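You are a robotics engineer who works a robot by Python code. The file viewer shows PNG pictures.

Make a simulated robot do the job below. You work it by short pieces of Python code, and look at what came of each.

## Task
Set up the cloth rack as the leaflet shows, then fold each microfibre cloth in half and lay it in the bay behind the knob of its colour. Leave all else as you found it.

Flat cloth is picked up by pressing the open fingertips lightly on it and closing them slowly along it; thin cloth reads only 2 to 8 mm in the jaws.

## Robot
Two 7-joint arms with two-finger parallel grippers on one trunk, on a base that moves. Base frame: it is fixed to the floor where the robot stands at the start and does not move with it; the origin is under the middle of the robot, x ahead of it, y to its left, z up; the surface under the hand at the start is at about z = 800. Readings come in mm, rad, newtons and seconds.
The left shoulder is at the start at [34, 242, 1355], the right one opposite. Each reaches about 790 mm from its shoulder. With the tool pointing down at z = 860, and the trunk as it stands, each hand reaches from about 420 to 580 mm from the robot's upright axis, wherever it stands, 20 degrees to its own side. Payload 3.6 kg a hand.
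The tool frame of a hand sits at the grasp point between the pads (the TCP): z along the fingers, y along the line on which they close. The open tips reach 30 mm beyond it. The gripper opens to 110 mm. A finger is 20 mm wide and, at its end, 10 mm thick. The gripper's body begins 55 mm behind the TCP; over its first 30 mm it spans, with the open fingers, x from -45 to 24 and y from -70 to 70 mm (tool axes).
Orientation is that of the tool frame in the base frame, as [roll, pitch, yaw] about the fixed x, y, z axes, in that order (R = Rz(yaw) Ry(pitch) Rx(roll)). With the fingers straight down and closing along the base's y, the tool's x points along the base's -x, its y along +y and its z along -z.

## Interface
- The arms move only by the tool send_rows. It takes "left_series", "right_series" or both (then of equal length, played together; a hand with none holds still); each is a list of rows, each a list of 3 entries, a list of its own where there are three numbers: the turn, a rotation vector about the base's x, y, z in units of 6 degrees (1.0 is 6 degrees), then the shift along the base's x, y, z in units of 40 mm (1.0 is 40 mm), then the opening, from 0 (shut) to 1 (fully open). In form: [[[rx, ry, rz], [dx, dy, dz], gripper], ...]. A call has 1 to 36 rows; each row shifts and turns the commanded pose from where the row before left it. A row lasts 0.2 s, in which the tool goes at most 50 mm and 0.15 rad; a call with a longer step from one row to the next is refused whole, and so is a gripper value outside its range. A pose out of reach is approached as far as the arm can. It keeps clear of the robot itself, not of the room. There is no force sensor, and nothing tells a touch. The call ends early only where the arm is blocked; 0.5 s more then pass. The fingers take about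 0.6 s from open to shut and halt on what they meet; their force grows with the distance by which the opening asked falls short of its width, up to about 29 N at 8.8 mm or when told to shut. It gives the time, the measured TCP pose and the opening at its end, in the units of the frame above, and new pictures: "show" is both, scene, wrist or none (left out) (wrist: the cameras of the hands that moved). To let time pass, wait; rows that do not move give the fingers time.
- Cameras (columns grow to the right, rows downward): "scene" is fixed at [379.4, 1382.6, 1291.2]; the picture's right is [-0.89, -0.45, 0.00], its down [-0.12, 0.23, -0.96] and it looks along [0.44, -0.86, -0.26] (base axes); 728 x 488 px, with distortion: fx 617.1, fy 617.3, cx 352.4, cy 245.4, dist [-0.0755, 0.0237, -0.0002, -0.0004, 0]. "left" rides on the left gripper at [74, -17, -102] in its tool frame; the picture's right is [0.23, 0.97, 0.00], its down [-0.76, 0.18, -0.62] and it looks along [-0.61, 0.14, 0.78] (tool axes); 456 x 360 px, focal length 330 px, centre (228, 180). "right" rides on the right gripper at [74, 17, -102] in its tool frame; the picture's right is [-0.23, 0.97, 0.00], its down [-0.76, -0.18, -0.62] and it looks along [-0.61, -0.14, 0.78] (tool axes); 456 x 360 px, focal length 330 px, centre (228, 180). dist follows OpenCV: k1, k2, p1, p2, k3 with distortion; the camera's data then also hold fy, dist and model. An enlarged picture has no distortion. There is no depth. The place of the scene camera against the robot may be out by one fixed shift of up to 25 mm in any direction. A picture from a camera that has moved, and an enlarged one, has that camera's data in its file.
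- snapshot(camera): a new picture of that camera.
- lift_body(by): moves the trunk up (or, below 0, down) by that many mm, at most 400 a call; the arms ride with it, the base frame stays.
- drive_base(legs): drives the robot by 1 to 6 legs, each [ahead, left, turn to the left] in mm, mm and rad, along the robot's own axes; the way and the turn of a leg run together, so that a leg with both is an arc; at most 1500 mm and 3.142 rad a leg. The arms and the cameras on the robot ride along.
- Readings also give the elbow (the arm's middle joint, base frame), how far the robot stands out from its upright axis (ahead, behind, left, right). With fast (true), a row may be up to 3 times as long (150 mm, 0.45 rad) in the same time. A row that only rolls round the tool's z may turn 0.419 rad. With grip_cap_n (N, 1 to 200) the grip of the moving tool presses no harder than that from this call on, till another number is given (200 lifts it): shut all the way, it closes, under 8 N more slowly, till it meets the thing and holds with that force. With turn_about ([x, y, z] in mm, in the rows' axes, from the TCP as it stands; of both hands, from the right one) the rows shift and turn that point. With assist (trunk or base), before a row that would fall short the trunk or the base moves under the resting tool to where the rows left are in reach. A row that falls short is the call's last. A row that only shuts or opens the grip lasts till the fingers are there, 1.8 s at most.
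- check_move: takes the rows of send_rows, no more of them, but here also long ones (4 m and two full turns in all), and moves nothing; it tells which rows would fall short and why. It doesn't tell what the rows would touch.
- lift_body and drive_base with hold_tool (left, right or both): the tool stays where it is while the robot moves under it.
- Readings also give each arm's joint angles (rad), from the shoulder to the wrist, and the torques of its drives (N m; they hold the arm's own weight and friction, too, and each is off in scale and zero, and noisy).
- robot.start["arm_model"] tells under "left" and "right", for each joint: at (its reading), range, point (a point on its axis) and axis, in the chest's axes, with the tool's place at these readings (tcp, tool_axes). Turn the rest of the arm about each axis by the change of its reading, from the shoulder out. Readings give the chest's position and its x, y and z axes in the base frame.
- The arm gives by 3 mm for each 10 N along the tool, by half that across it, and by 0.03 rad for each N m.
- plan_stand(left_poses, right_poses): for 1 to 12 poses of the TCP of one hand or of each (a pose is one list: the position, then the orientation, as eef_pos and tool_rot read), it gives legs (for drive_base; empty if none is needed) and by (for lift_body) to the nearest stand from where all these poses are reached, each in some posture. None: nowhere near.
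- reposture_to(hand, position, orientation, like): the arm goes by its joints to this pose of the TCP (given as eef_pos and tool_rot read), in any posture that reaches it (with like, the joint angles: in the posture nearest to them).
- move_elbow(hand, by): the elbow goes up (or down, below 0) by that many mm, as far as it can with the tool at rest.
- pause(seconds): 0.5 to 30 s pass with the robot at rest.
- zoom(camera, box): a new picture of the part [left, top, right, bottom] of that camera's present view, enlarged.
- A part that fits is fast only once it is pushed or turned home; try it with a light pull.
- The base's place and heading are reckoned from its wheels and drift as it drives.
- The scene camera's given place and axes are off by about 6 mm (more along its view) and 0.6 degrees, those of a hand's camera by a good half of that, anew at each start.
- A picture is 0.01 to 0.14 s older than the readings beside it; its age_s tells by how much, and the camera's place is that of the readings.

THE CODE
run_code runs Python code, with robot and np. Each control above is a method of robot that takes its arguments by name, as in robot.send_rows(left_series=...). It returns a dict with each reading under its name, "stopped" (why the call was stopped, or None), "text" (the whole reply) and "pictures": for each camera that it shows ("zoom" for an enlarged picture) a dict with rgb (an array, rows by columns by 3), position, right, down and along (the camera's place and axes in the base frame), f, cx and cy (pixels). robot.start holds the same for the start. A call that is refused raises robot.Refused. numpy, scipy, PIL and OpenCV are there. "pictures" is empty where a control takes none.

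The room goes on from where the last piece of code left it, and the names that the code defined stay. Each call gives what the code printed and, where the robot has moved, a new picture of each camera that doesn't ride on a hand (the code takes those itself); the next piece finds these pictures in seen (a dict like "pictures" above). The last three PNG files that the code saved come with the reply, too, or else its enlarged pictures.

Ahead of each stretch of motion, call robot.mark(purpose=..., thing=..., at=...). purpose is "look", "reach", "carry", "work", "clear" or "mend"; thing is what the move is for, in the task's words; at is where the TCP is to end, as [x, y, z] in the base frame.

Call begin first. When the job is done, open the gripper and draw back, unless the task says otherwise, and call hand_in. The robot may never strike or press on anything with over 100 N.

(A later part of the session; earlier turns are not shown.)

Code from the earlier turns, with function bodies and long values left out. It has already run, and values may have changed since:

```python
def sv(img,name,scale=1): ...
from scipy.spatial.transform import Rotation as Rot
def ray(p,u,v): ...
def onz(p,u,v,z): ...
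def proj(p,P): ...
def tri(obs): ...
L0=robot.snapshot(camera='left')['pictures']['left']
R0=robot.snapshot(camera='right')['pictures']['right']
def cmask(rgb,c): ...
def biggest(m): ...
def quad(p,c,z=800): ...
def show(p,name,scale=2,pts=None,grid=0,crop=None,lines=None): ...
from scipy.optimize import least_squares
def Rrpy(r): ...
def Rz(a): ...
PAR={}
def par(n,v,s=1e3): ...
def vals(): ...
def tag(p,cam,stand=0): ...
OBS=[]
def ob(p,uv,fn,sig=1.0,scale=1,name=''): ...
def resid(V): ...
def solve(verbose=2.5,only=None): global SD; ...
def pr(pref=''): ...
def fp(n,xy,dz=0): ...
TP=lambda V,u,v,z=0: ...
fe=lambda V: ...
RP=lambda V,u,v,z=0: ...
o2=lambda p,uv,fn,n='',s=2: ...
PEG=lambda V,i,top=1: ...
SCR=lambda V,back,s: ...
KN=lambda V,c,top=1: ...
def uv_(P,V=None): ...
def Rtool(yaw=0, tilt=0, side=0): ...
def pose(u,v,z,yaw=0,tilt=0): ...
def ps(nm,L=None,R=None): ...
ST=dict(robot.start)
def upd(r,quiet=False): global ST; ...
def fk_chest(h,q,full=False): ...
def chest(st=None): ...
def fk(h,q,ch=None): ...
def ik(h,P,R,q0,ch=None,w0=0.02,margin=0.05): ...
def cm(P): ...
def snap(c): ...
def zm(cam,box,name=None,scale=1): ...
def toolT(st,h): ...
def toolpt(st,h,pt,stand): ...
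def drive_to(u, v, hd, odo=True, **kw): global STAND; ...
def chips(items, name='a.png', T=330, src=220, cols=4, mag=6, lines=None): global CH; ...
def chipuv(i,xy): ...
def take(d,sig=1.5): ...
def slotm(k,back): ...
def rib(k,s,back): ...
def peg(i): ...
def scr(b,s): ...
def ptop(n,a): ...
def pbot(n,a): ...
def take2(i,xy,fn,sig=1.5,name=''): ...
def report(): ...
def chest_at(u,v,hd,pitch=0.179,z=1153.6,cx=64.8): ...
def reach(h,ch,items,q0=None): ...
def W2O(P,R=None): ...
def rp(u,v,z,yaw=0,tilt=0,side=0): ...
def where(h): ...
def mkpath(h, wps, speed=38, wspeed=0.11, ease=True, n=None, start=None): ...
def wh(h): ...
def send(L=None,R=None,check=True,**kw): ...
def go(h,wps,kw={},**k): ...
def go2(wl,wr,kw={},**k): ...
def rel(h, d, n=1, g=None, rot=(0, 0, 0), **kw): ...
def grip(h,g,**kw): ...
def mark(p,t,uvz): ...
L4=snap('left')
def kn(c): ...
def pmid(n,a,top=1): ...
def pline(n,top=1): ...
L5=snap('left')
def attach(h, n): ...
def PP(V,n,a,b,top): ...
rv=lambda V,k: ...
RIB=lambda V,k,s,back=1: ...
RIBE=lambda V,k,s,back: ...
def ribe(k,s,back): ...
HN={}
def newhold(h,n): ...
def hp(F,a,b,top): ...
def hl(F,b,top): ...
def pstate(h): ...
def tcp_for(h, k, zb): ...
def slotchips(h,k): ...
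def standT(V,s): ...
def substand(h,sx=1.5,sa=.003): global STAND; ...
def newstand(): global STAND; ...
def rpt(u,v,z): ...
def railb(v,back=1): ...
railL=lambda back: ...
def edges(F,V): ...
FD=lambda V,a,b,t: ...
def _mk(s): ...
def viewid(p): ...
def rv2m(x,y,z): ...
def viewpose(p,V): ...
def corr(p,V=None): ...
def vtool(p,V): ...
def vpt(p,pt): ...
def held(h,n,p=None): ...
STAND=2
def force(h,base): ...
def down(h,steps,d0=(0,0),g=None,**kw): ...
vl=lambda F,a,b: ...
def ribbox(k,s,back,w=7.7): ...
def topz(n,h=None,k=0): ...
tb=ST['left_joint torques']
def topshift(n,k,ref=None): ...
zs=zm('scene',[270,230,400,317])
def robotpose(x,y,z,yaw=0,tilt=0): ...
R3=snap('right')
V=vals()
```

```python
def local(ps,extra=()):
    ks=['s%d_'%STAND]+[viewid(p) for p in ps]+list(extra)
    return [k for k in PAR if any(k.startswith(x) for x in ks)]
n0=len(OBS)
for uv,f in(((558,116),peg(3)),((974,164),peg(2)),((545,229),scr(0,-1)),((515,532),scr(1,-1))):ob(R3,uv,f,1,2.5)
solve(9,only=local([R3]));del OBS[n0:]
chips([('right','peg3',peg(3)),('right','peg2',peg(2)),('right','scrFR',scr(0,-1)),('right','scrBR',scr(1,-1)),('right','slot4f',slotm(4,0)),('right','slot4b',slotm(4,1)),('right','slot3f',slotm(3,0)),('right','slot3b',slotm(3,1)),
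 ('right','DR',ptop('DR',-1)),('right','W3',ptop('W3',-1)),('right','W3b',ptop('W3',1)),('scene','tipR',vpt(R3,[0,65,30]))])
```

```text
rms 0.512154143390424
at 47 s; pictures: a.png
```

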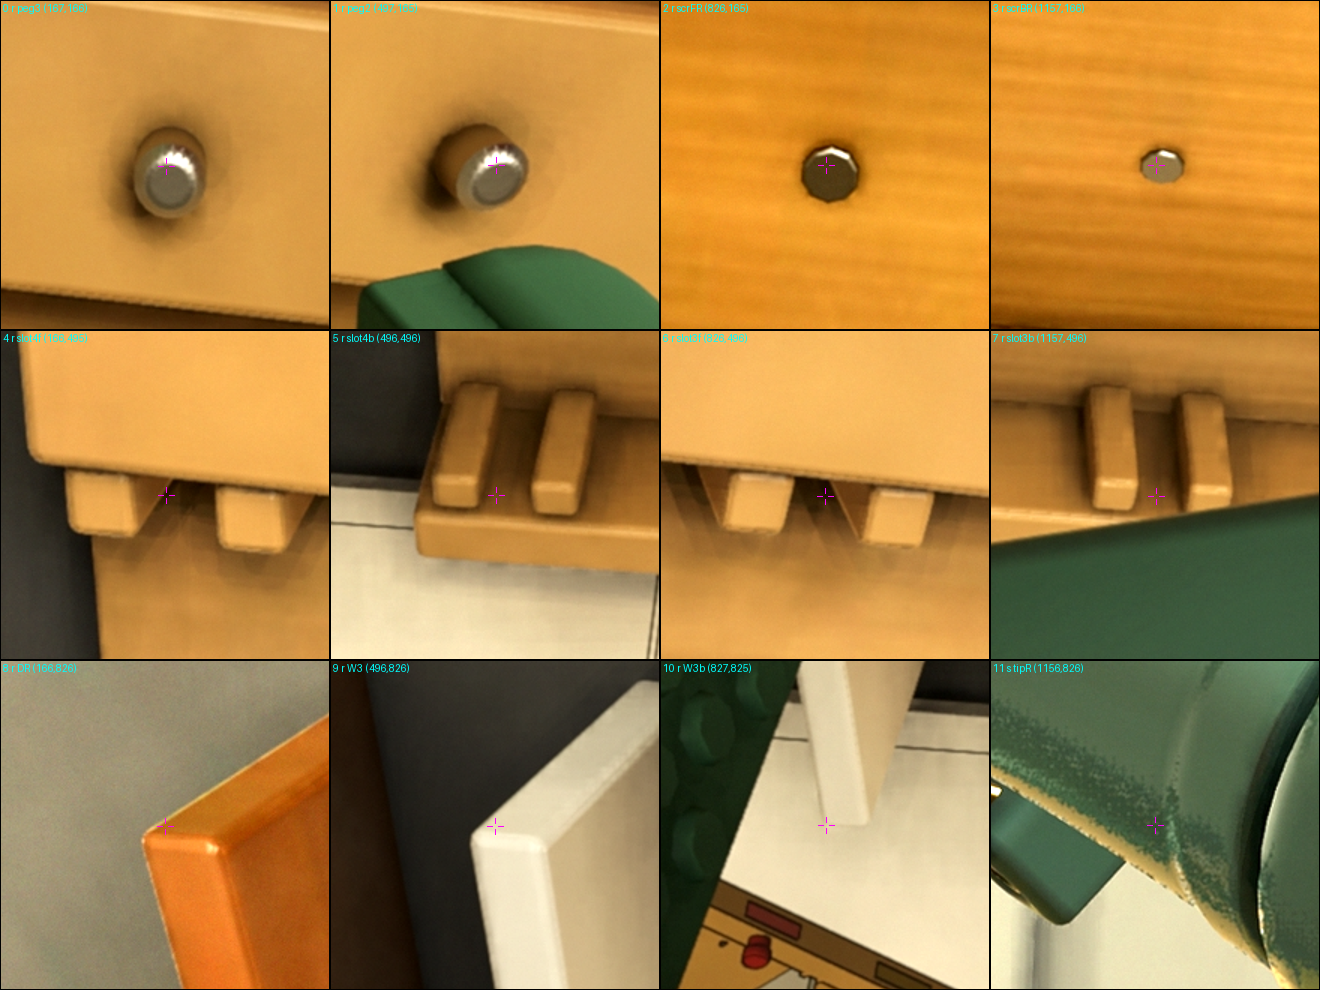

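```python
take({0:(171,186),1:(496,181),2:(830,175),3:(1162,167),8:(182,839),9:(511,839),10:(847,825)})
take2(4,(104,535),ribe(4,-1,0));take2(4,(251,551),ribe(4,1,0))
take2(5,(456,477),ribe(4,-1,1));take2(5,(456,492),rib(4,-1,1));take2(5,(555,484),ribe(4,1,1));take2(5,(555,499),rib(4,1,1))
take2(6,(753,532),ribe(3,-1,0));take2(6,(758,504),rib(3,-1,0));take2(6,(892,546),ribe(3,1,0));take2(6,(897,518),rib(3,1,0))
take2(7,(1115,481),ribe(3,-1,1));take2(7,(1115,496),rib(3,-1,1));take2(7,(1208,487),ribe(3,1,1))
solve(2.0);pr('s%d'%STAND);pr('right');pr('R_');pr('P_');pr('zt');report()
def where(h,p=None):
    V=vals();p=p or snap(h);T,R=vtool(p,V);R=Rz(-V['R_a'])@R@np.diag([-1.,1,-1])
    e=Rot.from_matrix(R).as_euler('ZYX');return np.r_[uv_(T),T[2]-V['zt']],np.array([e[0],-e[1],e[2]])
def curpose(h):
    # best guess of the tool pose in the odometry frame: mean of the tool reading and the camera's
    V=vals();p=snap(h);T,R=W2O(*vtool(p,V));T2,R2=toolT(ST,h)
    if any(o['p'].get('view')==p['view'] for o in OBS): return T,R
    return (T+T2)/2,Rot.from_matrix(np.array([R,R2])).mean().as_matrix()
def go(h,wps,kw={},**k): return send(**{'L' if h=='left' else 'R':mkpath(h,wps,start=curpose(h),**k)},**kw)
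def go2(wl,wr,kw={},**k):
    sl,sr=curpose('left'),curpose('right')
    n=max(len(mkpath('left',wl,start=sl,**k)),len(mkpath('right',wr,start=sr,**k)))
    return send(mkpath('left',wl,n=n,start=sl,**k),mkpath('right',wr,n=n,start=sr,**k),**kw)
V=vals();u,v=uv_((V['DR_x'],V['DR_y']));yw=V['DR_a']-V['R_a'];TILT=0.3
r=go('right',[(*rp(90,-370,235,0.12,0.2),0.5),(*rp(u-30,v,165,yw,TILT),0.3)])
R4=snap('right');V=vals();show(corr(R4),'a.png',2.5,lines=[[PP(V,n,-0.3,0,1),PP(V,n,1,0,1)] for n in('DR','W3')])
chips([('right','DRb',ptop('DR',1)),('right','DRmid',pmid('DR',0.1)),('right','W3b',ptop('W3',1)),('right','W3mid',pmid('W3',0.1)),('right','slot4b',slotm(4,1)),('right','scrBR',scr(1,-1)),
 ('scene','tipR+',vpt(R4,[0,ST['right_finger_gap']/2+10,30])),('right','tip',vpt(R4,[10,ST['right_finger_gap']/2,30]))],'b.png')
```

```text
rms 0.5310010281631443
  big tc left [1.99 1.39]
  big peg0 left [-1.31  1.73]
  big DLedge left [1.42 0.  ]
s3_x=-3.7±1.5; s3_y=-2.2±2.2; s3_a=-0.006106±0.0027
right_tx=-5.3±0.5; right_ty=-1.2±0.5; right_tz=8.3±0.7; right_rx=-0.005236±0.0017; right_ry=-0.001163±0.0022; right_rz=0.00662±0.0018
R_x=785.5±1.1; R_y=-41.8±1.3; R_W=717.5±1.4; R_dr=34.0±0.5; R_hr=34.1±0.4; R_hf=7.9±0.3; R_p=172.0±0.3; R_up=16.7±0.5; R_hp=8.3±0.4; R_ub=323.7±0.8; R_tb=10.8±0.7; R_su1=78.9±0.5; R_su2=279.2±0.7; R_sv=257.9±0.4; R_hrib=31.3±0.3; R_rv=8.5±0.1; R_a=-0.1308±0.0018; R_rd=7.5±0.2; R_rvE=8.5±0.1
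P_L=287.7±0.7; P_t=7.5±0.2; P_hD=84.1±0.3; P_hW=56.9±0.3; P_z0=8.8±0.4; P_tW=7.2±0.5
zt=798.8±0.7
DL [230.99 629.58] -0.002; W1 [178.8  499.95] 0.001; W2 [178.73 416.14] 0.002; W3 [ 176.58 -391.72] -0.001; DR [ 169.7  -431.33] 0.001; 
table edge u -321.3567123673252 base uv [-523.58   47.63] hd 0.341693842525141
t=50.8 rows 10   chest z 1154.0
right uvz 139.6 -429.4 164.9  yaw 0.0005 tilt 0.2967 side -0.0020 gap 32.8 q [ 0.95  1.45 -0.66  1.23  1.91 -1.61  0.56]
at 51 s; pictures: scene, a.png, b.png
```

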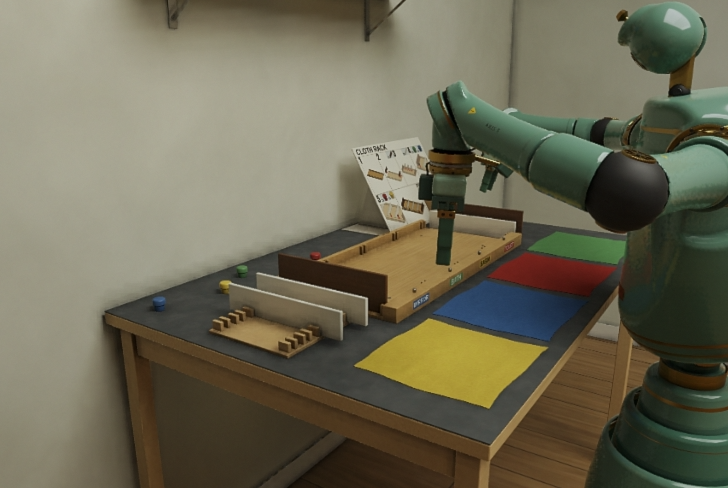

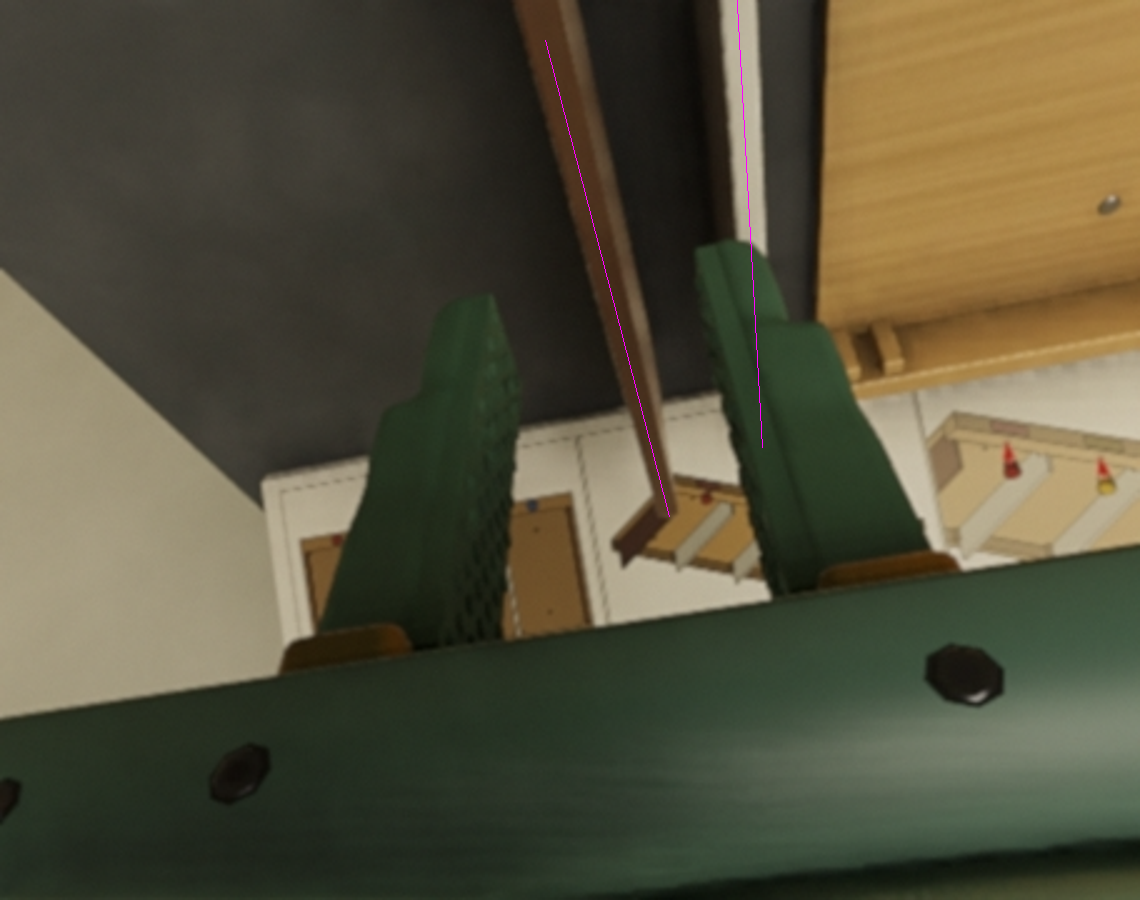

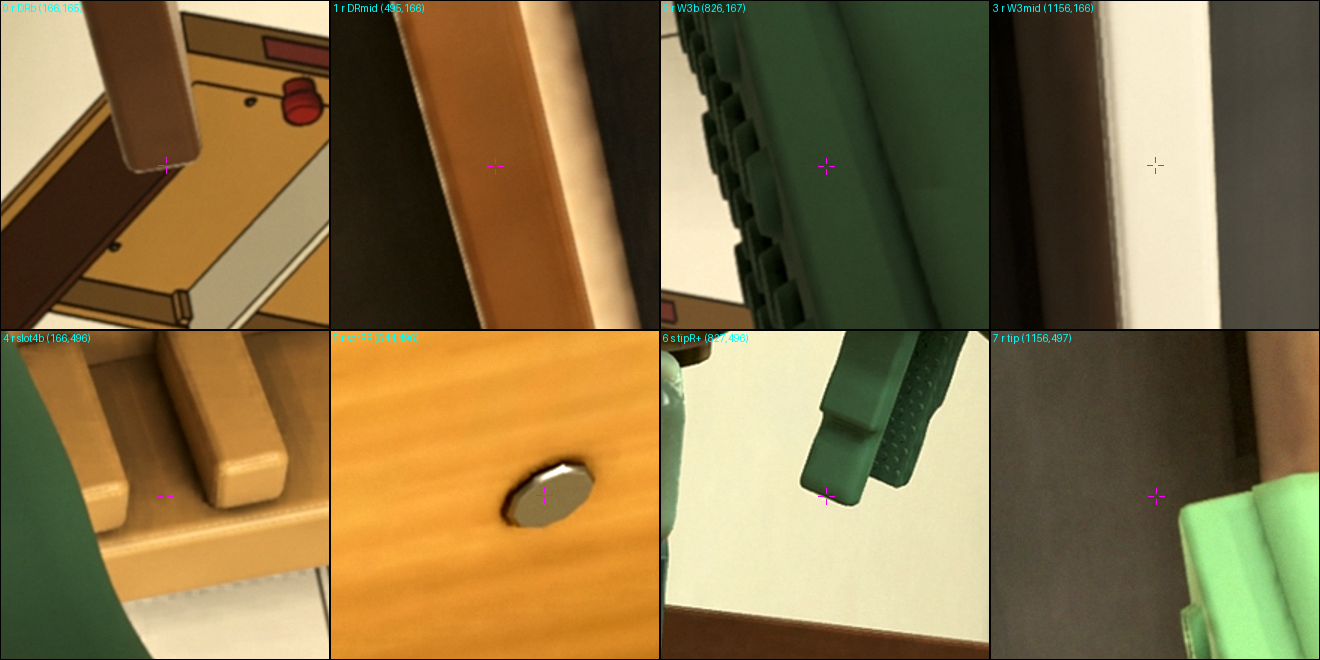

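```python
take({0:(164,167),5:(551,499),6:(827,498,4)});take2(1,(495,166),pline('DR'));take2(3,(1162,166),pline('W3'))
take2(4,(250,458),ribe(4,1,1));take2(4,(251,482),rib(4,1,1))
par('F_in',0.5,1);par('F_w',10,.7);par('F_z',30,.7)
def ftip(p,g,sx,sy):
    def fn(V):
        T,R=vtool(p,V);return T+R@np.array([sx*V['F_w'],sy*(g/2+V['F_in']),V['F_z']])
    return fn
OBS[:]=[o for o in OBS if o['name']!='tip']
for p,g,uvs in((L0,110,[(319,275),(319,388),(1043,425),(995,522)]),(R0,110,[(338,408),(391,510),(1126,234),(1121,362)])):
    for uv,d in zip(uvs,([1,-1],[-1,-1],[1,1],[-1,1])): ob(p,uv,ftip(p,g,*d),1,3,'tip')
for uv,d in zip([(451,269),(711,321),(679,406)],([1,-1],[1,1],[-1,1])):ob(L4,uv,ftip(L4,46.2,*d),.8,2.5,'tip')
chips([('right','tip',ftip(R4,33,*d)) for d in([1,-1],[-1,-1],[1,1],[-1,1])],'b.png')
```

```text
at 51 s; pictures: b.png
```

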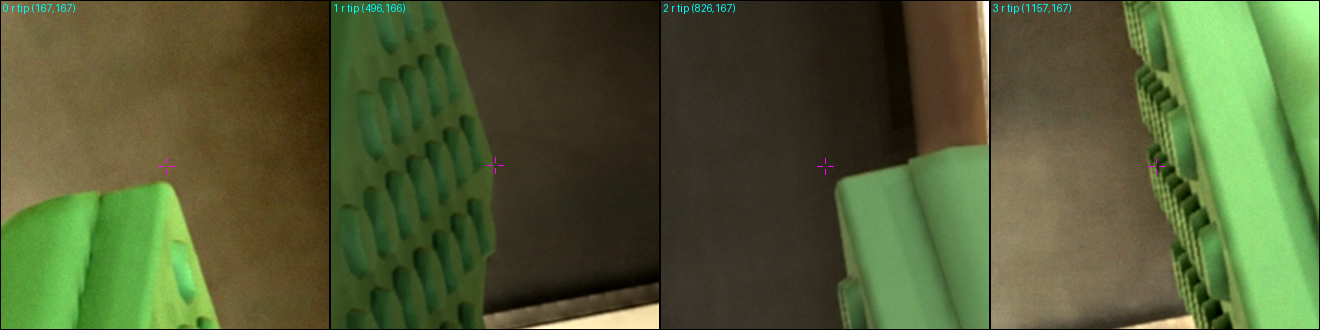

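```python
take({0:(168,180,3),1:(494,163,3),2:(836,179,3)})
solve(2.0);pr('right');pr('left');pr('F_');pr('zt');report();wh('right')
V=vals();u,v=uv_((V['DR_x'],V['DR_y']));yw=V['DR_a']-V['R_a']
r=go('right',[(*rp(u-8,v,118,yw,TILT),0.25),(*rp(u,v,76,yw,TILT),0.2)],speed=28);print(u,v)
R5=snap('right');V=vals();show(corr(R5),'a.png',2,lines=[[PP(V,'DR',-0.4,s,1),PP(V,'DR',1,s,1)] for s in(-1,1)])
```

```text
rms 0.5232731388569201
  big tc left [1.85 1.46]
  big peg0 left [-1.26  1.74]
  big DLedge left [1.46 0.  ]
right_tx=-5.4±0.3; right_ty=-1.2±0.5; right_tz=7.1±0.7; right_rx=-0.005269±0.0017; right_ry=-0.001446±0.0019; right_rz=0.006406±0.0015
left_tx=-0.4201±0.26; left_ty=-2.6±0.5; left_tz=-3.3±0.7; left_rx=-0.001161±0.0016; left_ry=-0.0006394±0.0014; left_rz=0.006175±0.0012
F_in=0.8178±0.16; F_w=9.6±0.1; F_z=30.0±0.6
zt=799.5±0.7
DL [231.06 629.86] -0.002; W1 [178.82 500.22] 0.001; W2 [178.77 416.37] 0.002; W3 [ 176.61 -391.9 ] -0.001; DR [ 169.76 -431.91] -0.001; 
table edge u -321.50269194581205 base uv [-522.78   47.69] hd 0.33960301833306783
right uvz 140.4 -430.0 164.2  yaw 0.0006 tilt 0.2968 side -0.0025 gap 32.8 q [ 0.95  1.45 -0.66  1.23  1.91 -1.61  0.56]
t=52.4 rows 6   chest z 1154.0
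right uvz 167.8 -433.5 76.2  yaw 0.0011 tilt 0.3009 side 0.0019 gap 22.1 q [ 0.9   1.26 -0.67  0.99  1.76 -1.43  0.38]
169.7556663527386 -431.9076823027743
at 52 s; pictures: scene, a.png
```

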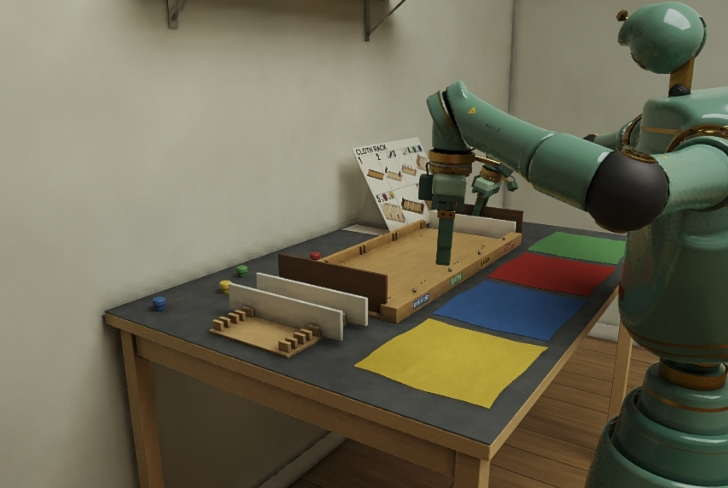

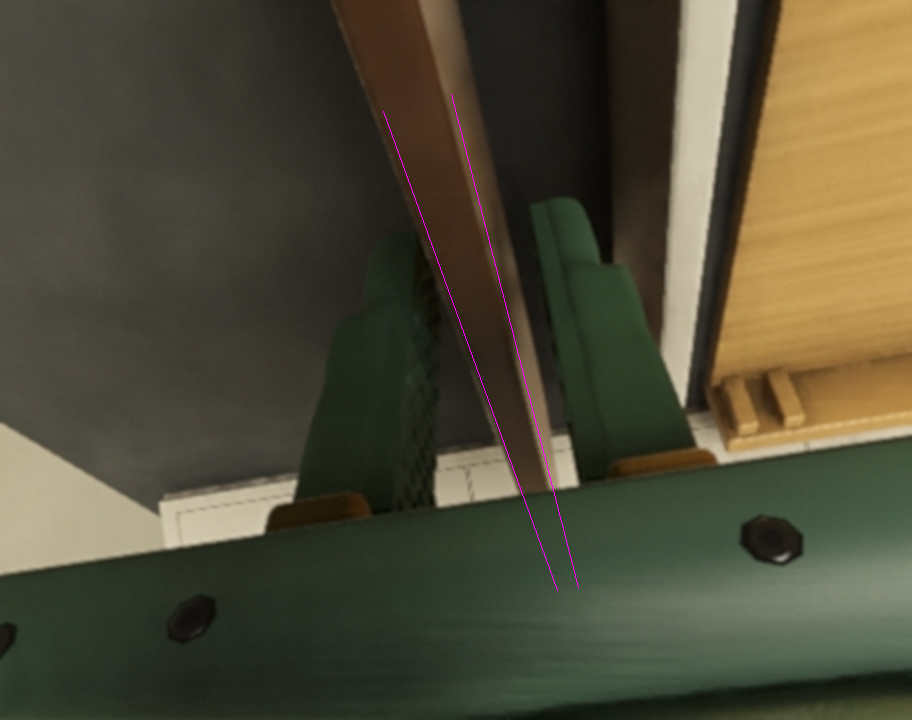

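```python
r=rel('right',[0.5,0.6,0],1,g=0.12)
r=grip('right',0.0)
def newhold(h,n,src=None,p=None):
    V=vals();p=p or snap(h);T,R=vtool(p,V);src=src or n
    c=R.T@(PP(V,src,0,0,0)-T);Rr=R.T@Rz(V[src+'_a']);k='H'+n;HN[h]=n
    par(k+'_x',c[0],2);par(k+'_z',c[2],2);par(k+'_y',0,.15)
    par(k+'_p',np.arctan2(Rr[0,2],Rr[2,2]),.004);par(k+'_r',0,.002);par(k+'_w',0,.0015)
    return held(h,n,p)
R6=snap('right');F=newhold('right','DR',p=R6)
chips([('right','top-',hp(F,-.3,-1,1)),('right','top+',hp(F,-.3,1,1)),('right','top-',hp(F,-.05,-1,1)),('right','bot+',hp(F,.1,1,0)),('right','slot4b',slotm(4,1)),('right','W3mid',pmid('W3',0.1)),('scene','ft',hp(F,-1,0,1)),('scene','bt',hp(F,1,0,1))],'b.png')
```

```text
t=53.1 rows 1   chest z 1154.0
right uvz 168.3 -433.2 76.3  yaw -0.0085 tilt 0.3008 side 0.0019 gap 13.3 q [ 0.91  1.26 -0.67  0.99  1.75 -1.43  0.39]
t=53.6 rows 1   chest z 1154.0
right uvz 168.9 -432.7 75.8  yaw 0.0018 tilt 0.3000 side 0.0011 gap 7.6 q [ 0.91  1.26 -0.67  0.98  1.76 -1.43  0.37]
at 54 s; pictures: scene, b.png
```

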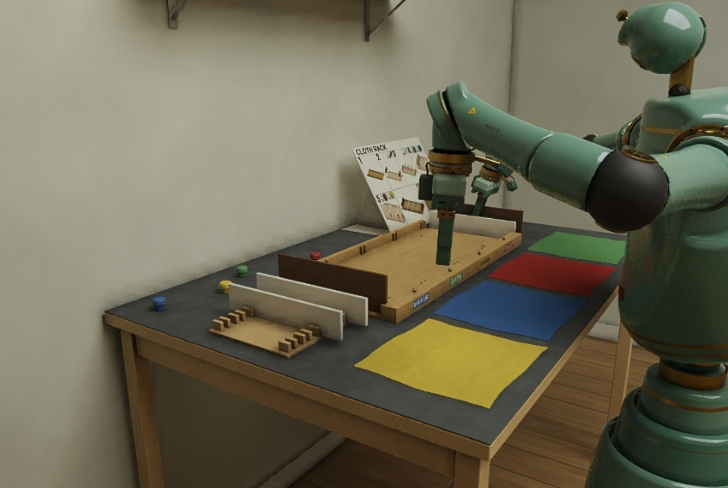

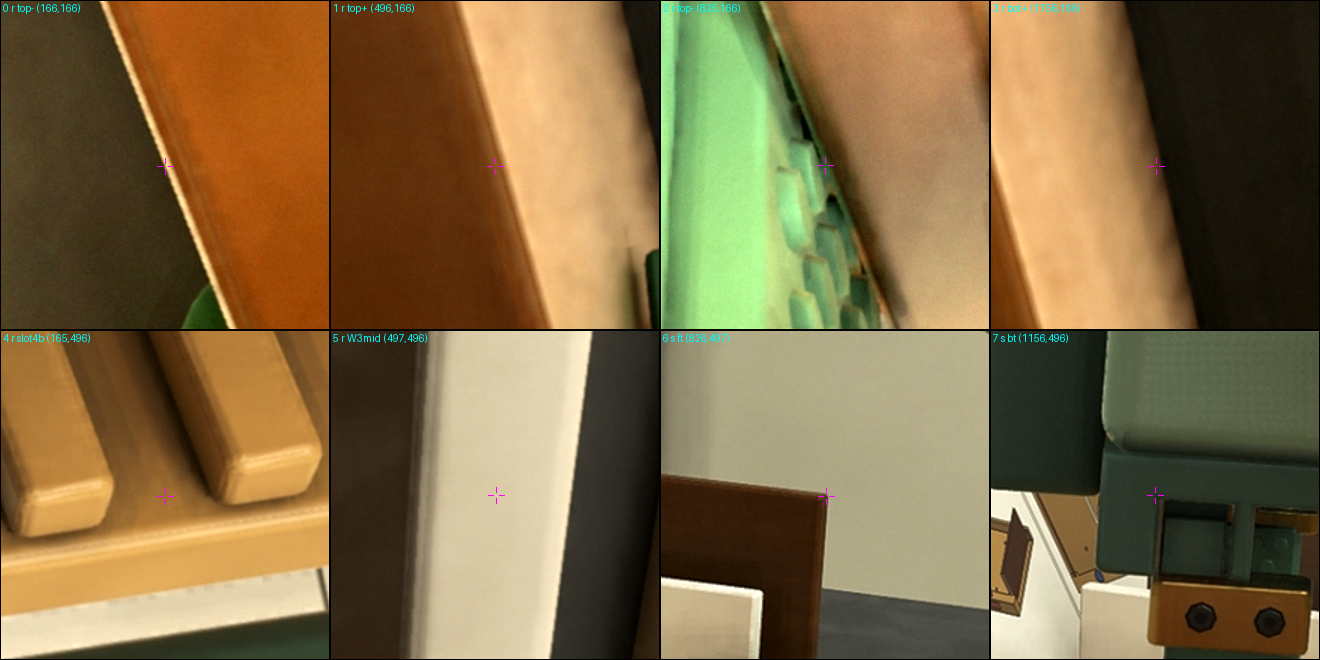

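```python
take2(0,(162,166),hl(F,-1,1),3);take2(1,(509,166),hl(F,1,1),4);take2(2,(822,166),hl(F,-1,1),3);take2(3,(1162,166),hl(F,1,0),2)
take2(4,(64,490),ribe(4,-1,1),2);take2(4,(277,456),ribe(4,1,1),2);take2(5,(491,496),pline('W3'),2);take2(6,(822,496),hp(F,-1,0,1))
# the panel stood on the table when gripped: tie the held pose to the standing one
PSEUDO=[]
def tie(F,src,sig=(.4,1.0,.3)):
    for a in(-1,1):PSEUDO.append(lambda V,a=a:(Rz(-V['R_a'])@(F(V,a,0,0)-PP(V,src,a,0,0)))/np.array(sig))
def solve(verbose=2.5,only=None):
    global SD
    for o in OBS:
        if o['p']['cam']!='scene':viewid(o['p'])
    names=only or list(PAR);sc=np.array([min(PAR[n][2],10) for n in names]);base=vals()
    def f(x):
        V=dict(base);V.update(zip(names,x*sc))
        return np.r_[resid(V).ravel(),[(V[n]-PAR[n][1])/PAR[n][2] for n in names],np.array([g(V) for g in PSEUDO]).ravel()]
    r=least_squares(f,np.array([PAR[n][0] for n in names])/sc,loss='soft_l1',f_scale=2.0,x_scale='jac',ftol=1e-5,max_nfev=12)
    for n,x in zip(names,r.x*sc):PAR[n][0]=float(x)
    SD.update(zip(names,np.sqrt(np.diag(np.linalg.pinv(r.jac.T@r.jac)))*sc))
    e=resid(vals());print('rms',np.sqrt((e**2).mean()))
    for o,x in zip(OBS,e):
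        if np.linalg.norm(x)>verbose:print('  big',o['name'],o['p']['cam'],x*o['sig'])
tie(F,'DR');tie(held('left','DL',L5),'DL')
solve(2.3);pr('HDR');pr('right');pr('P_');pr('zt');pstate('right')
def tcp_for(h,k,zb):
    V=vals();p=snap(h);F=held(h,HN[h],p);T,R=vtool(p,V)
    c=F(V,0,0,0);ex=F(V,1,0,0)-c;ez=F(V,0,0,1)-c;ex/=np.linalg.norm(ex);ez/=np.linalg.norm(ez)
    Rp=np.array([ex,np.cross(ez,ex),ez]).T;D=Rz(V['R_a'])@Rp.T
    G=RP(V,(V['R_dr']+V['R_ub'])/2,(2-k)*V['R_p'],zb)
    return W2O(G+D@(T-c),D@R)
T,R=curpose('right');G,GR=tcp_for('right',4,39)
robot.mark(purpose='carry',thing='right dark end panel',at=[float(x) for x in tcp_for('right',4,8)[0]])
d=G-T;d[2]=0
r=go('right',[(T+[0,0,40],R,0),(T+d*.1+[0,0,74],GR,0),(T+d*.85+[0,0,74],GR,0),(G+[0,0,12],GR,0),(G,GR,0)],speed=30)
pstate('right');R7=snap('right');F=held('right','DR',R7)
chips([('right','scrBR',scr(1,-1)),('right','slot3b',ribe(3,-1,1)),('right','W3b',ptop('W3',.9)),('right','W3mid',pmid('W3',0.1)),('right','railback',railb(-300)),('scene','fb',hp(F,-1,0,0)),('scene','ft',hp(F,-1,0,1)),('scene','bb',hp(F,1,0,0))],'b.png')
show(corr(R7),'a.png',2)
```

```text
rms 0.5241732256825634
  big tc left [1.85 1.42]
HDR_x=22.0±0.8; HDR_z=72.6±0.8; HDR_y=0.05268±0.12; HDR_p=-2.8±0.0; HDR_r=0.0007838±0.0017; HDR_w=-0.0003198±0.0014
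right_tx=-5.4±0.2; right_ty=-1.2±0.4; right_tz=7.2±0.7; right_rx=-0.005161±0.0016; right_ry=-0.001273±0.0016; right_rz=0.005993±0.0014
P_L=287.6±0.6; P_t=7.7±0.1; P_hD=84.1±0.3; P_hW=57.0±0.3; P_z0=8.8±0.4; P_tW=7.2±0.5
zt=799.4±0.6
panel bottom front [  26.14 -432.2     0.09] back [ 313.7  -431.87    0.  ]
t=56.1 rows 9   chest z 1154.4
right uvz 180.1 -345.7 115.9  yaw 0.0001 tilt 0.3005 side 0.0010 gap 7.6 q [ 1.03  1.24 -0.74  1.24  1.72 -1.59  0.73]
panel bottom front [  36.82 -345.53   40.09] back [ 324.38 -345.5    40.09]
at 56 s; pictures: scene, b.png, a.png
```

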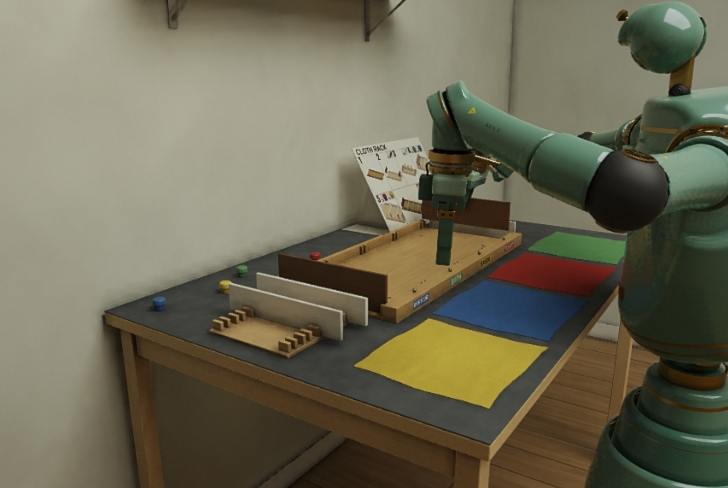

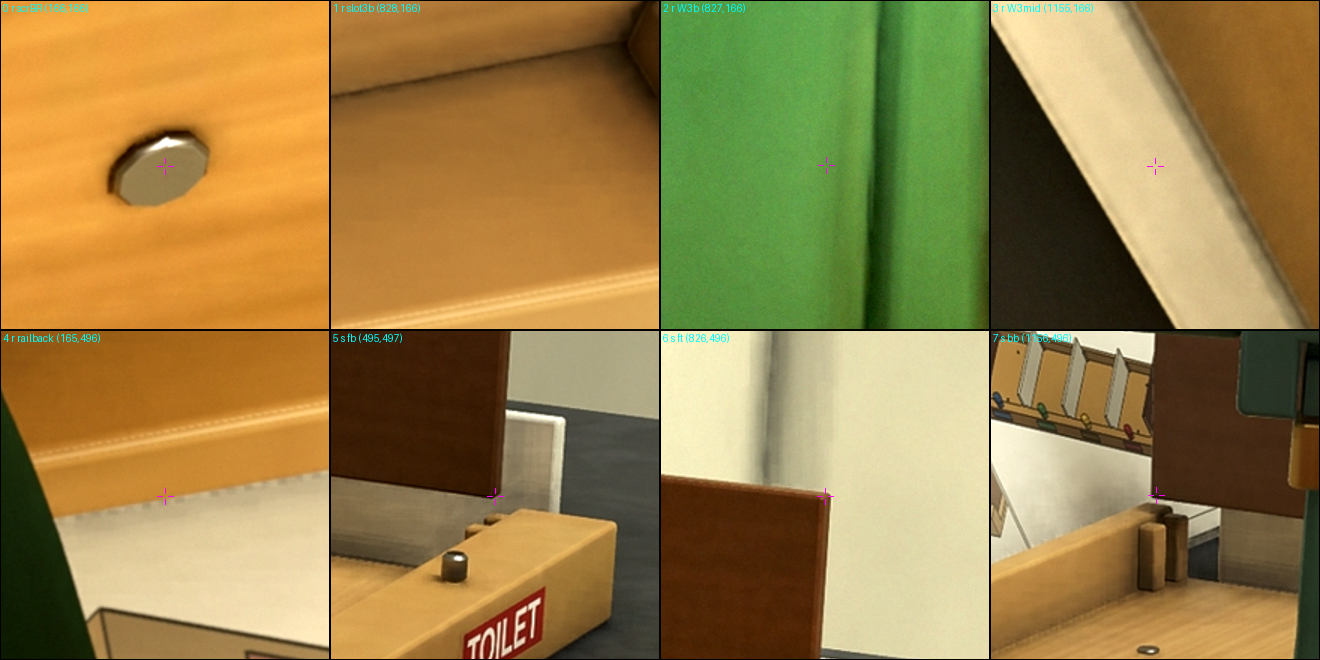

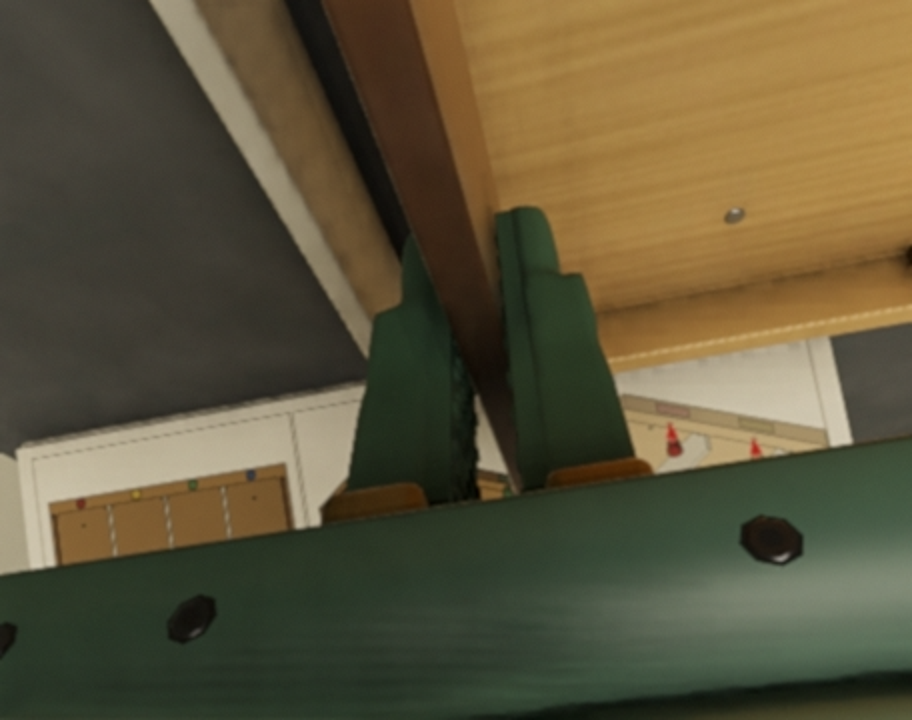

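```python
take({0:(161,172),5:(498,496),6:(826,494)});take2(7,(1152,497),hp(F,1,1,0));take2(3,(1146,166),pline('W3'),3)
railR=lambda V:(RP(V,V['R_ub']+V['R_tb'],-200,V['R_hr']),RP(V,V['R_ub']+V['R_tb'],-330,V['R_hr']))
take2(4,(165,499),railR,2)
floorline=lambda v0,v1:(lambda V:(RP(V,V['R_ub'],v0,V['R_hf']),RP(V,V['R_ub'],v1,V['R_hf'])))
take2(1,(500,68),floorline(-150,-300),3)
solve(2.3,only=local([R7],['HDR']))
def slot_err(h,k):
    V=vals();a,b=pstate(h);e=np.array([(V['R_dr']+V['R_ub'])/2-(a[0]+b[0])/2,(2-k)*V['R_p']-(a[1]+b[1])/2]);yw=-(b[1]-a[1])/V['P_L'];pt=-(b[2]-a[2])/V['P_L']
    print('need du,dv',e,'yaw %.4f tilt %.4f'%(yw,pt),'z',(a[2]+b[2])/2);return e,yw,pt,(a[2]+b[2])/2
e,yw,pt,zb=slot_err('right',4)
```

```text
rms 0.5220424727611229
  big tc left [1.85 1.42]
panel bottom front [  36.28 -345.19   40.32] back [ 323.84 -345.12   40.08]
need du,dv [-1.23  1.1 ] yaw -0.0002 tilt 0.0008 z 40.200002766223065
at 56 s; pictures: none, as the robot has not moved
```

```python
tb=ST['right_joint torques']
robot.mark(purpose='work',thing='right dark end panel',at=[float(x) for x in tcp_for('right',4,8)[0]])
r=down('right',[3,3,3,2,2],e);force('right',tb)
R8=snap('right');F=held('right','DR',R8);pstate('right')
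chips([('right','scrBR',scr(1,-1)),('scene','fb',hp(F,-1,0,0)),('scene','ft',hp(F,-1,0,1)),('scene','bb',hp(F,1,1,0))],'b.png')
```

```text
t=57.4 rows 5   chest z 1154.4
right uvz 177.3 -344.4 103.7  yaw 0.0005 tilt 0.3016 side -0.0010 gap 7.6 q [ 1.    1.24 -0.74  1.25  1.7  -1.55  0.72]
   push (u,v,z) N [ 0.4 -0.3 -0.9] dtau [-0.71  0.29 -0.22  0.24 -0.07  0.03  0.04]
panel bottom front [  34.07 -344.35   27.88] back [ 321.62 -344.39   28.12]
at 57 s; pictures: scene, b.png
```

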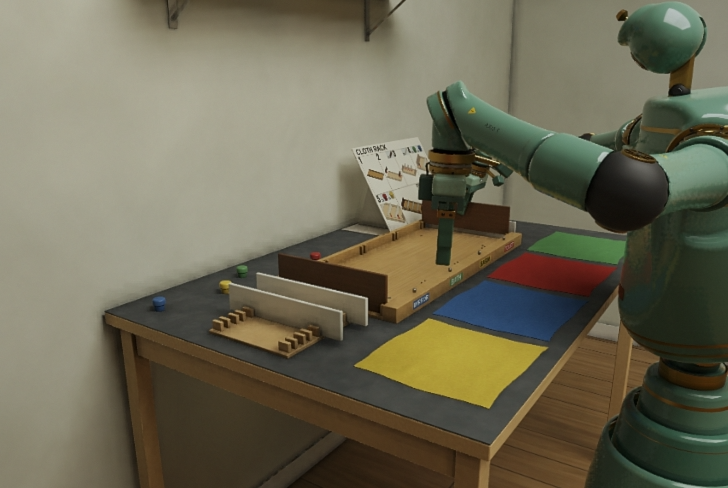

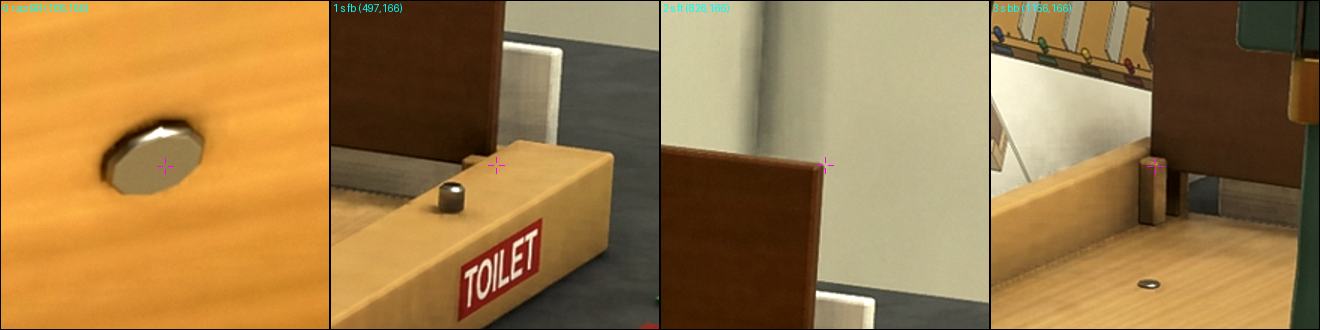

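```python
r=down('right',[6,7,6,4,4,3,0]);force('right',tb)
chips(topz('DR',k=4),'a.png')
r=down('right',[-5,-5,-2.5,0]);force('right',tb)
chips(topz('DR',k=4),'b.png')
```

```text
t=59.0 rows 7   chest z 1155.2
right uvz 176.5 -342.8 82.9  yaw 0.0017 tilt 0.3114 side -0.0003 gap 7.6 q [ 0.96  1.22 -0.74  1.23  1.67 -1.48  0.69]
   push (u,v,z) N [ -0.    1.4 -28.9] dtau [-13.58  -6.52 -10.35  -0.85   0.72  -0.71   0.02]
t=59.9 rows 4   chest z 1155.0
right uvz 176.1 -342.5 84.3  yaw 0.0000 tilt 0.3041 side 0.0006 gap 7.5 q [ 0.96  1.23 -0.75  1.24  1.68 -1.5   0.7 ]
   push (u,v,z) N [ 0.4  0.7 -1.1] dtau [-0.01 -0.9  -0.36 -0.06  0.11  0.04  0.08]
at 60 s; pictures: scene, a.png, b.png
```

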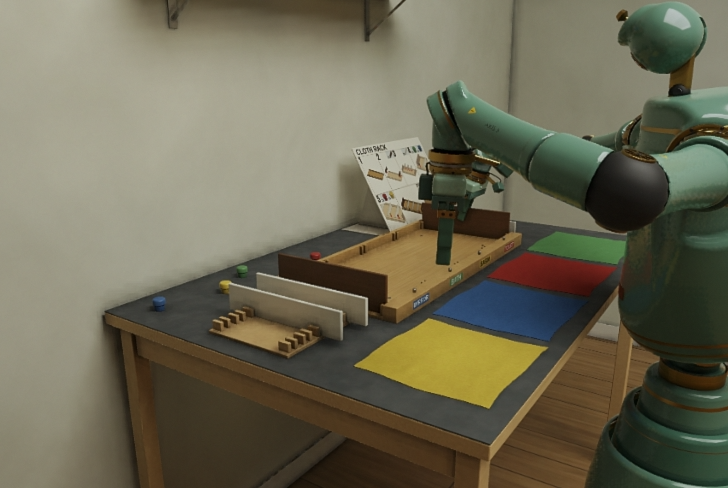

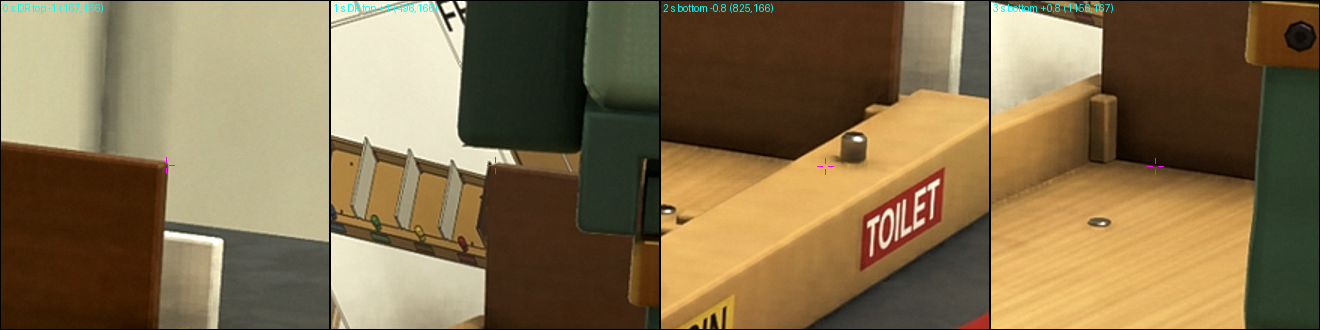

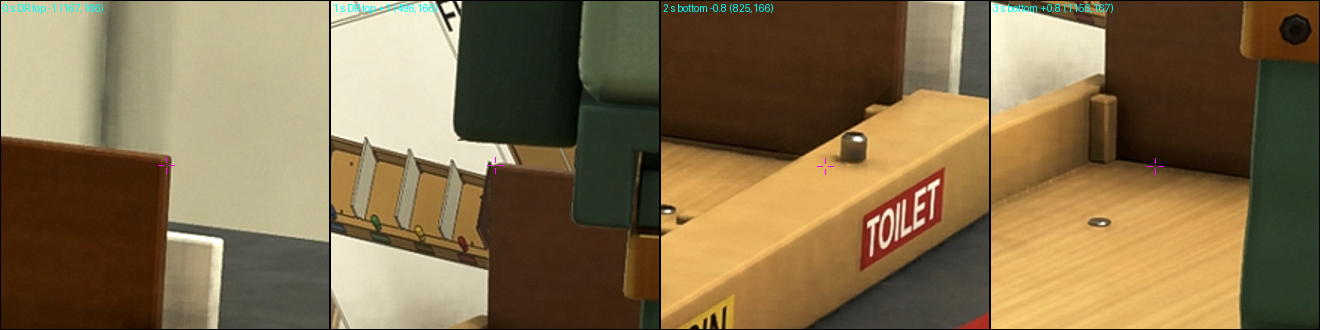

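```python
r=down('right',[2.5])
V=vals();u,v=uv_((V['W3_x'],V['W3_y']));yw=V['W3_a']-V['R_a'];TILT=0.25
mark('clear','right dark end panel',(172,-346,138))
r=grip('right',0.2)
mark('reach','white divider',(u,v,57))
r=go('right',[(*rp(174,-344,125,0,.29),0.2),(*rp(173,-352,140,0,.27),0.2),(*rp(174,v+5,138,yw,TILT),0.2),(*rp(u,v,105,yw,TILT),0.2)],speed=26)
R9=snap('right');V=vals();show(corr(R9),'a.png',2,lines=[[PP(V,'W3',-0.3,s,1),PP(V,'W3',1,s,1)] for s in(-1,1)])
chips([('right','W3mid',pmid('W3',-0.1)),('right','W3mid',pmid('W3',0.7))]+topz('DR',k=4)[:2],'b.png')
```

```text
t=60.4 rows 1   chest z 1155.2
right uvz 177.0 -343.6 83.9  yaw 0.0017 tilt 0.3074 side 0.0012 gap 7.5 q [ 0.95  1.23 -0.74  1.24  1.67 -1.48  0.69]
t=61.0 rows 1   chest z 1155.2
right uvz 176.7 -342.5 81.7  yaw -0.0053 tilt 0.3024 side -0.0041 gap 21.8 q [ 0.96  1.22 -0.75  1.24  1.67 -1.49  0.71]
t=62.7 rows 7   chest z 1155.2
right uvz 178.6 -392.8 105.8  yaw -0.0008 tilt 0.2507 side 0.0051 gap 21.8 q [ 1.04  1.22 -0.7   1.04  1.76 -1.63  0.55]
at 63 s; pictures: scene, a.png, b.png
```

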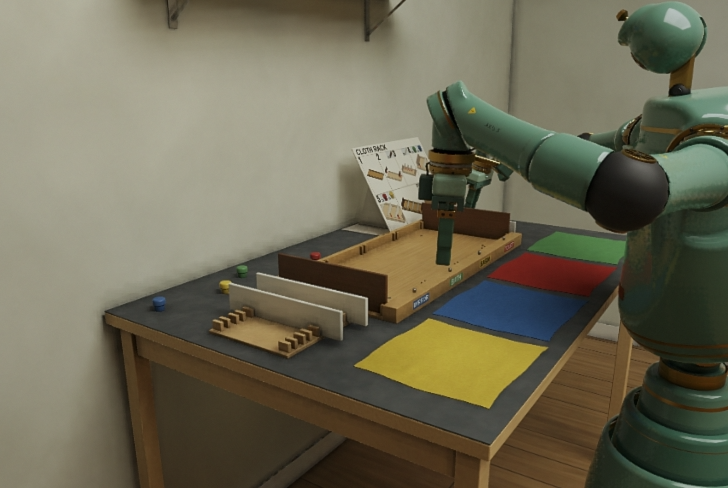

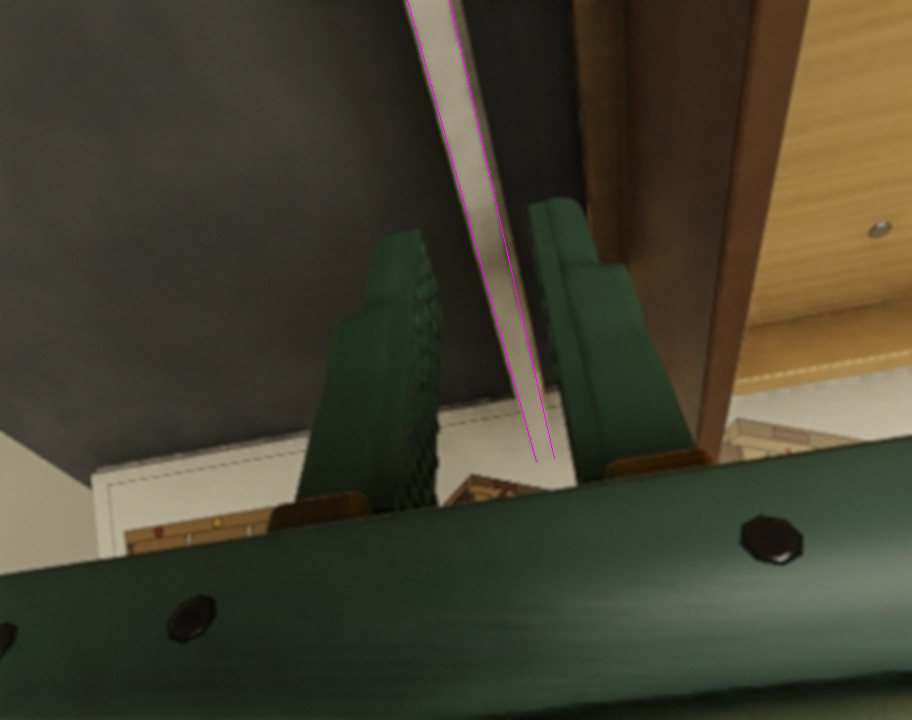

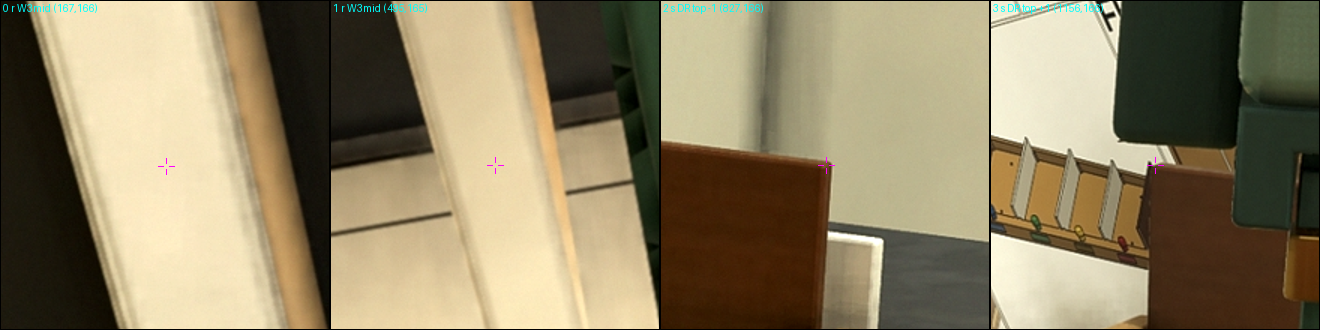

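```python
take2(0,(163,166),pline('W3'),2);take2(1,(494,165),pline('W3'),2)
solve(9,only=local([R9]))
r=go('right',[(*rp(u,v,56,yw,TILT),0.16)],speed=22)
r=grip('right',0.0)
R10=snap('right');F=newhold('right','W3',p=R10);tie(F,'W3')
chips([('right','top-',hp(F,-.3,-1,1)),('right','top+',hp(F,-.3,1,1)),('right','bot+',hp(F,-.1,1,0)),('scene','ft',hp(F,-1,0,1))],'b.png')
```

```text
rms 0.5199380554577345
t=64.2 rows 5   chest z 1155.2
right uvz 173.9 -390.8 55.9  yaw 0.0005 tilt 0.2496 side 0.0026 gap 18.7 q [ 0.95  1.18 -0.71  1.    1.71 -1.49  0.48]
t=64.7 rows 1   chest z 1155.2
right uvz 174.4 -390.9 56.3  yaw 0.0003 tilt 0.2491 side 0.0020 gap 7.3 q [ 0.95  1.18 -0.71  1.    1.71 -1.49  0.48]
at 65 s; pictures: scene, b.png
```

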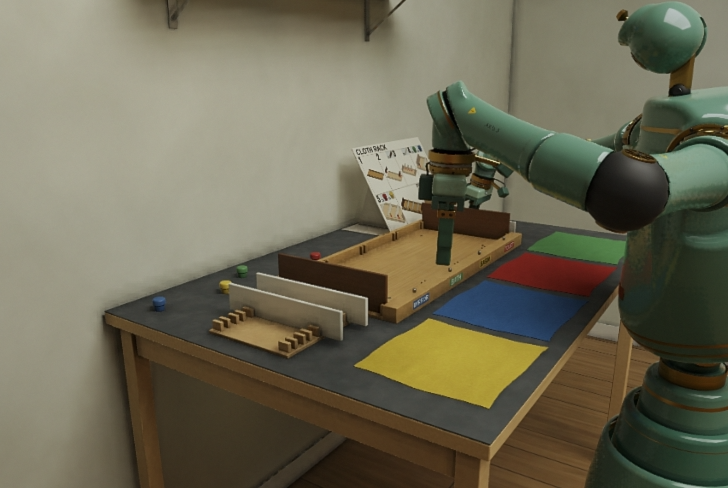

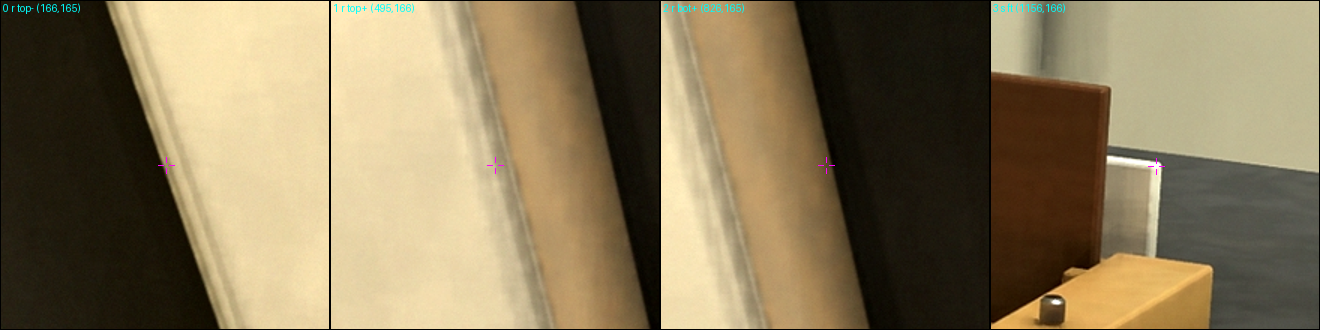

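```python
take2(0,(161,166),hl(F,-1,1),3);take2(1,(514,166),hl(F,1,1),4);take2(2,(831,166),hl(F,1,0),2);take2(3,(1156,164),hp(F,-1,0,1))
solve(2.3,only=local([R10],['HW3','P_tW']));pr('HW3');pstate('right')
T,R=curpose('right');G,GR=tcp_for('right',3,39)
robot.mark(purpose='carry',thing='white divider',at=[float(x) for x in tcp_for('right',3,8)[0]])
d=G-T;d[2]=0
r=go('right',[(T+[0,0,70],R,0),(T+d*.06+[0,0,108],GR,0),(T+d*.4+[0,0,108],GR,0),(T+d*.92+[0,0,66],GR,0),(G,GR,0)],speed=32)
pstate('right');R11=snap('right');F=held('right','W3',R11)
chips([('right','scrBR',scr(1,-1)),('right','slot2b',slotm(2,1)),('right','slot3b',slotm(3,1)),('right','railback',railb(-110)),('right','rib4+',ribe(4,1,1)),('scene','fb',hp(F,-1,0,0)),('scene','ft',hp(F,-1,0,1)),('scene','bb',hp(F,1,1,0))],'b.png')
show(corr(R11),'a.png',2)
```

```text
rms 0.5218915979449203
  big tc left [1.85 1.42]
HW3_x=11.8±0.9; HW3_z=55.3±0.7; HW3_y=0.0408±0.11; HW3_p=-2.9±0.0; HW3_r=-0.0008111±0.0019; HW3_w=-0.0004491±0.0014
panel bottom front [  32.82 -391.51    0.08] back [ 320.38 -391.44   -0.01]
t=67.7 rows 13   chest z 1155.2
right uvz 177.9 -171.5 94.5  yaw -0.0009 tilt 0.2476 side -0.0010 gap 7.3 q [ 1.13  0.95 -0.84  1.41  1.62 -1.82  1.21]
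panel bottom front [  36.27 -171.33   38.3 ] back [ 323.83 -171.79   37.79]
at 68 s; pictures: scene, b.png, a.png
```

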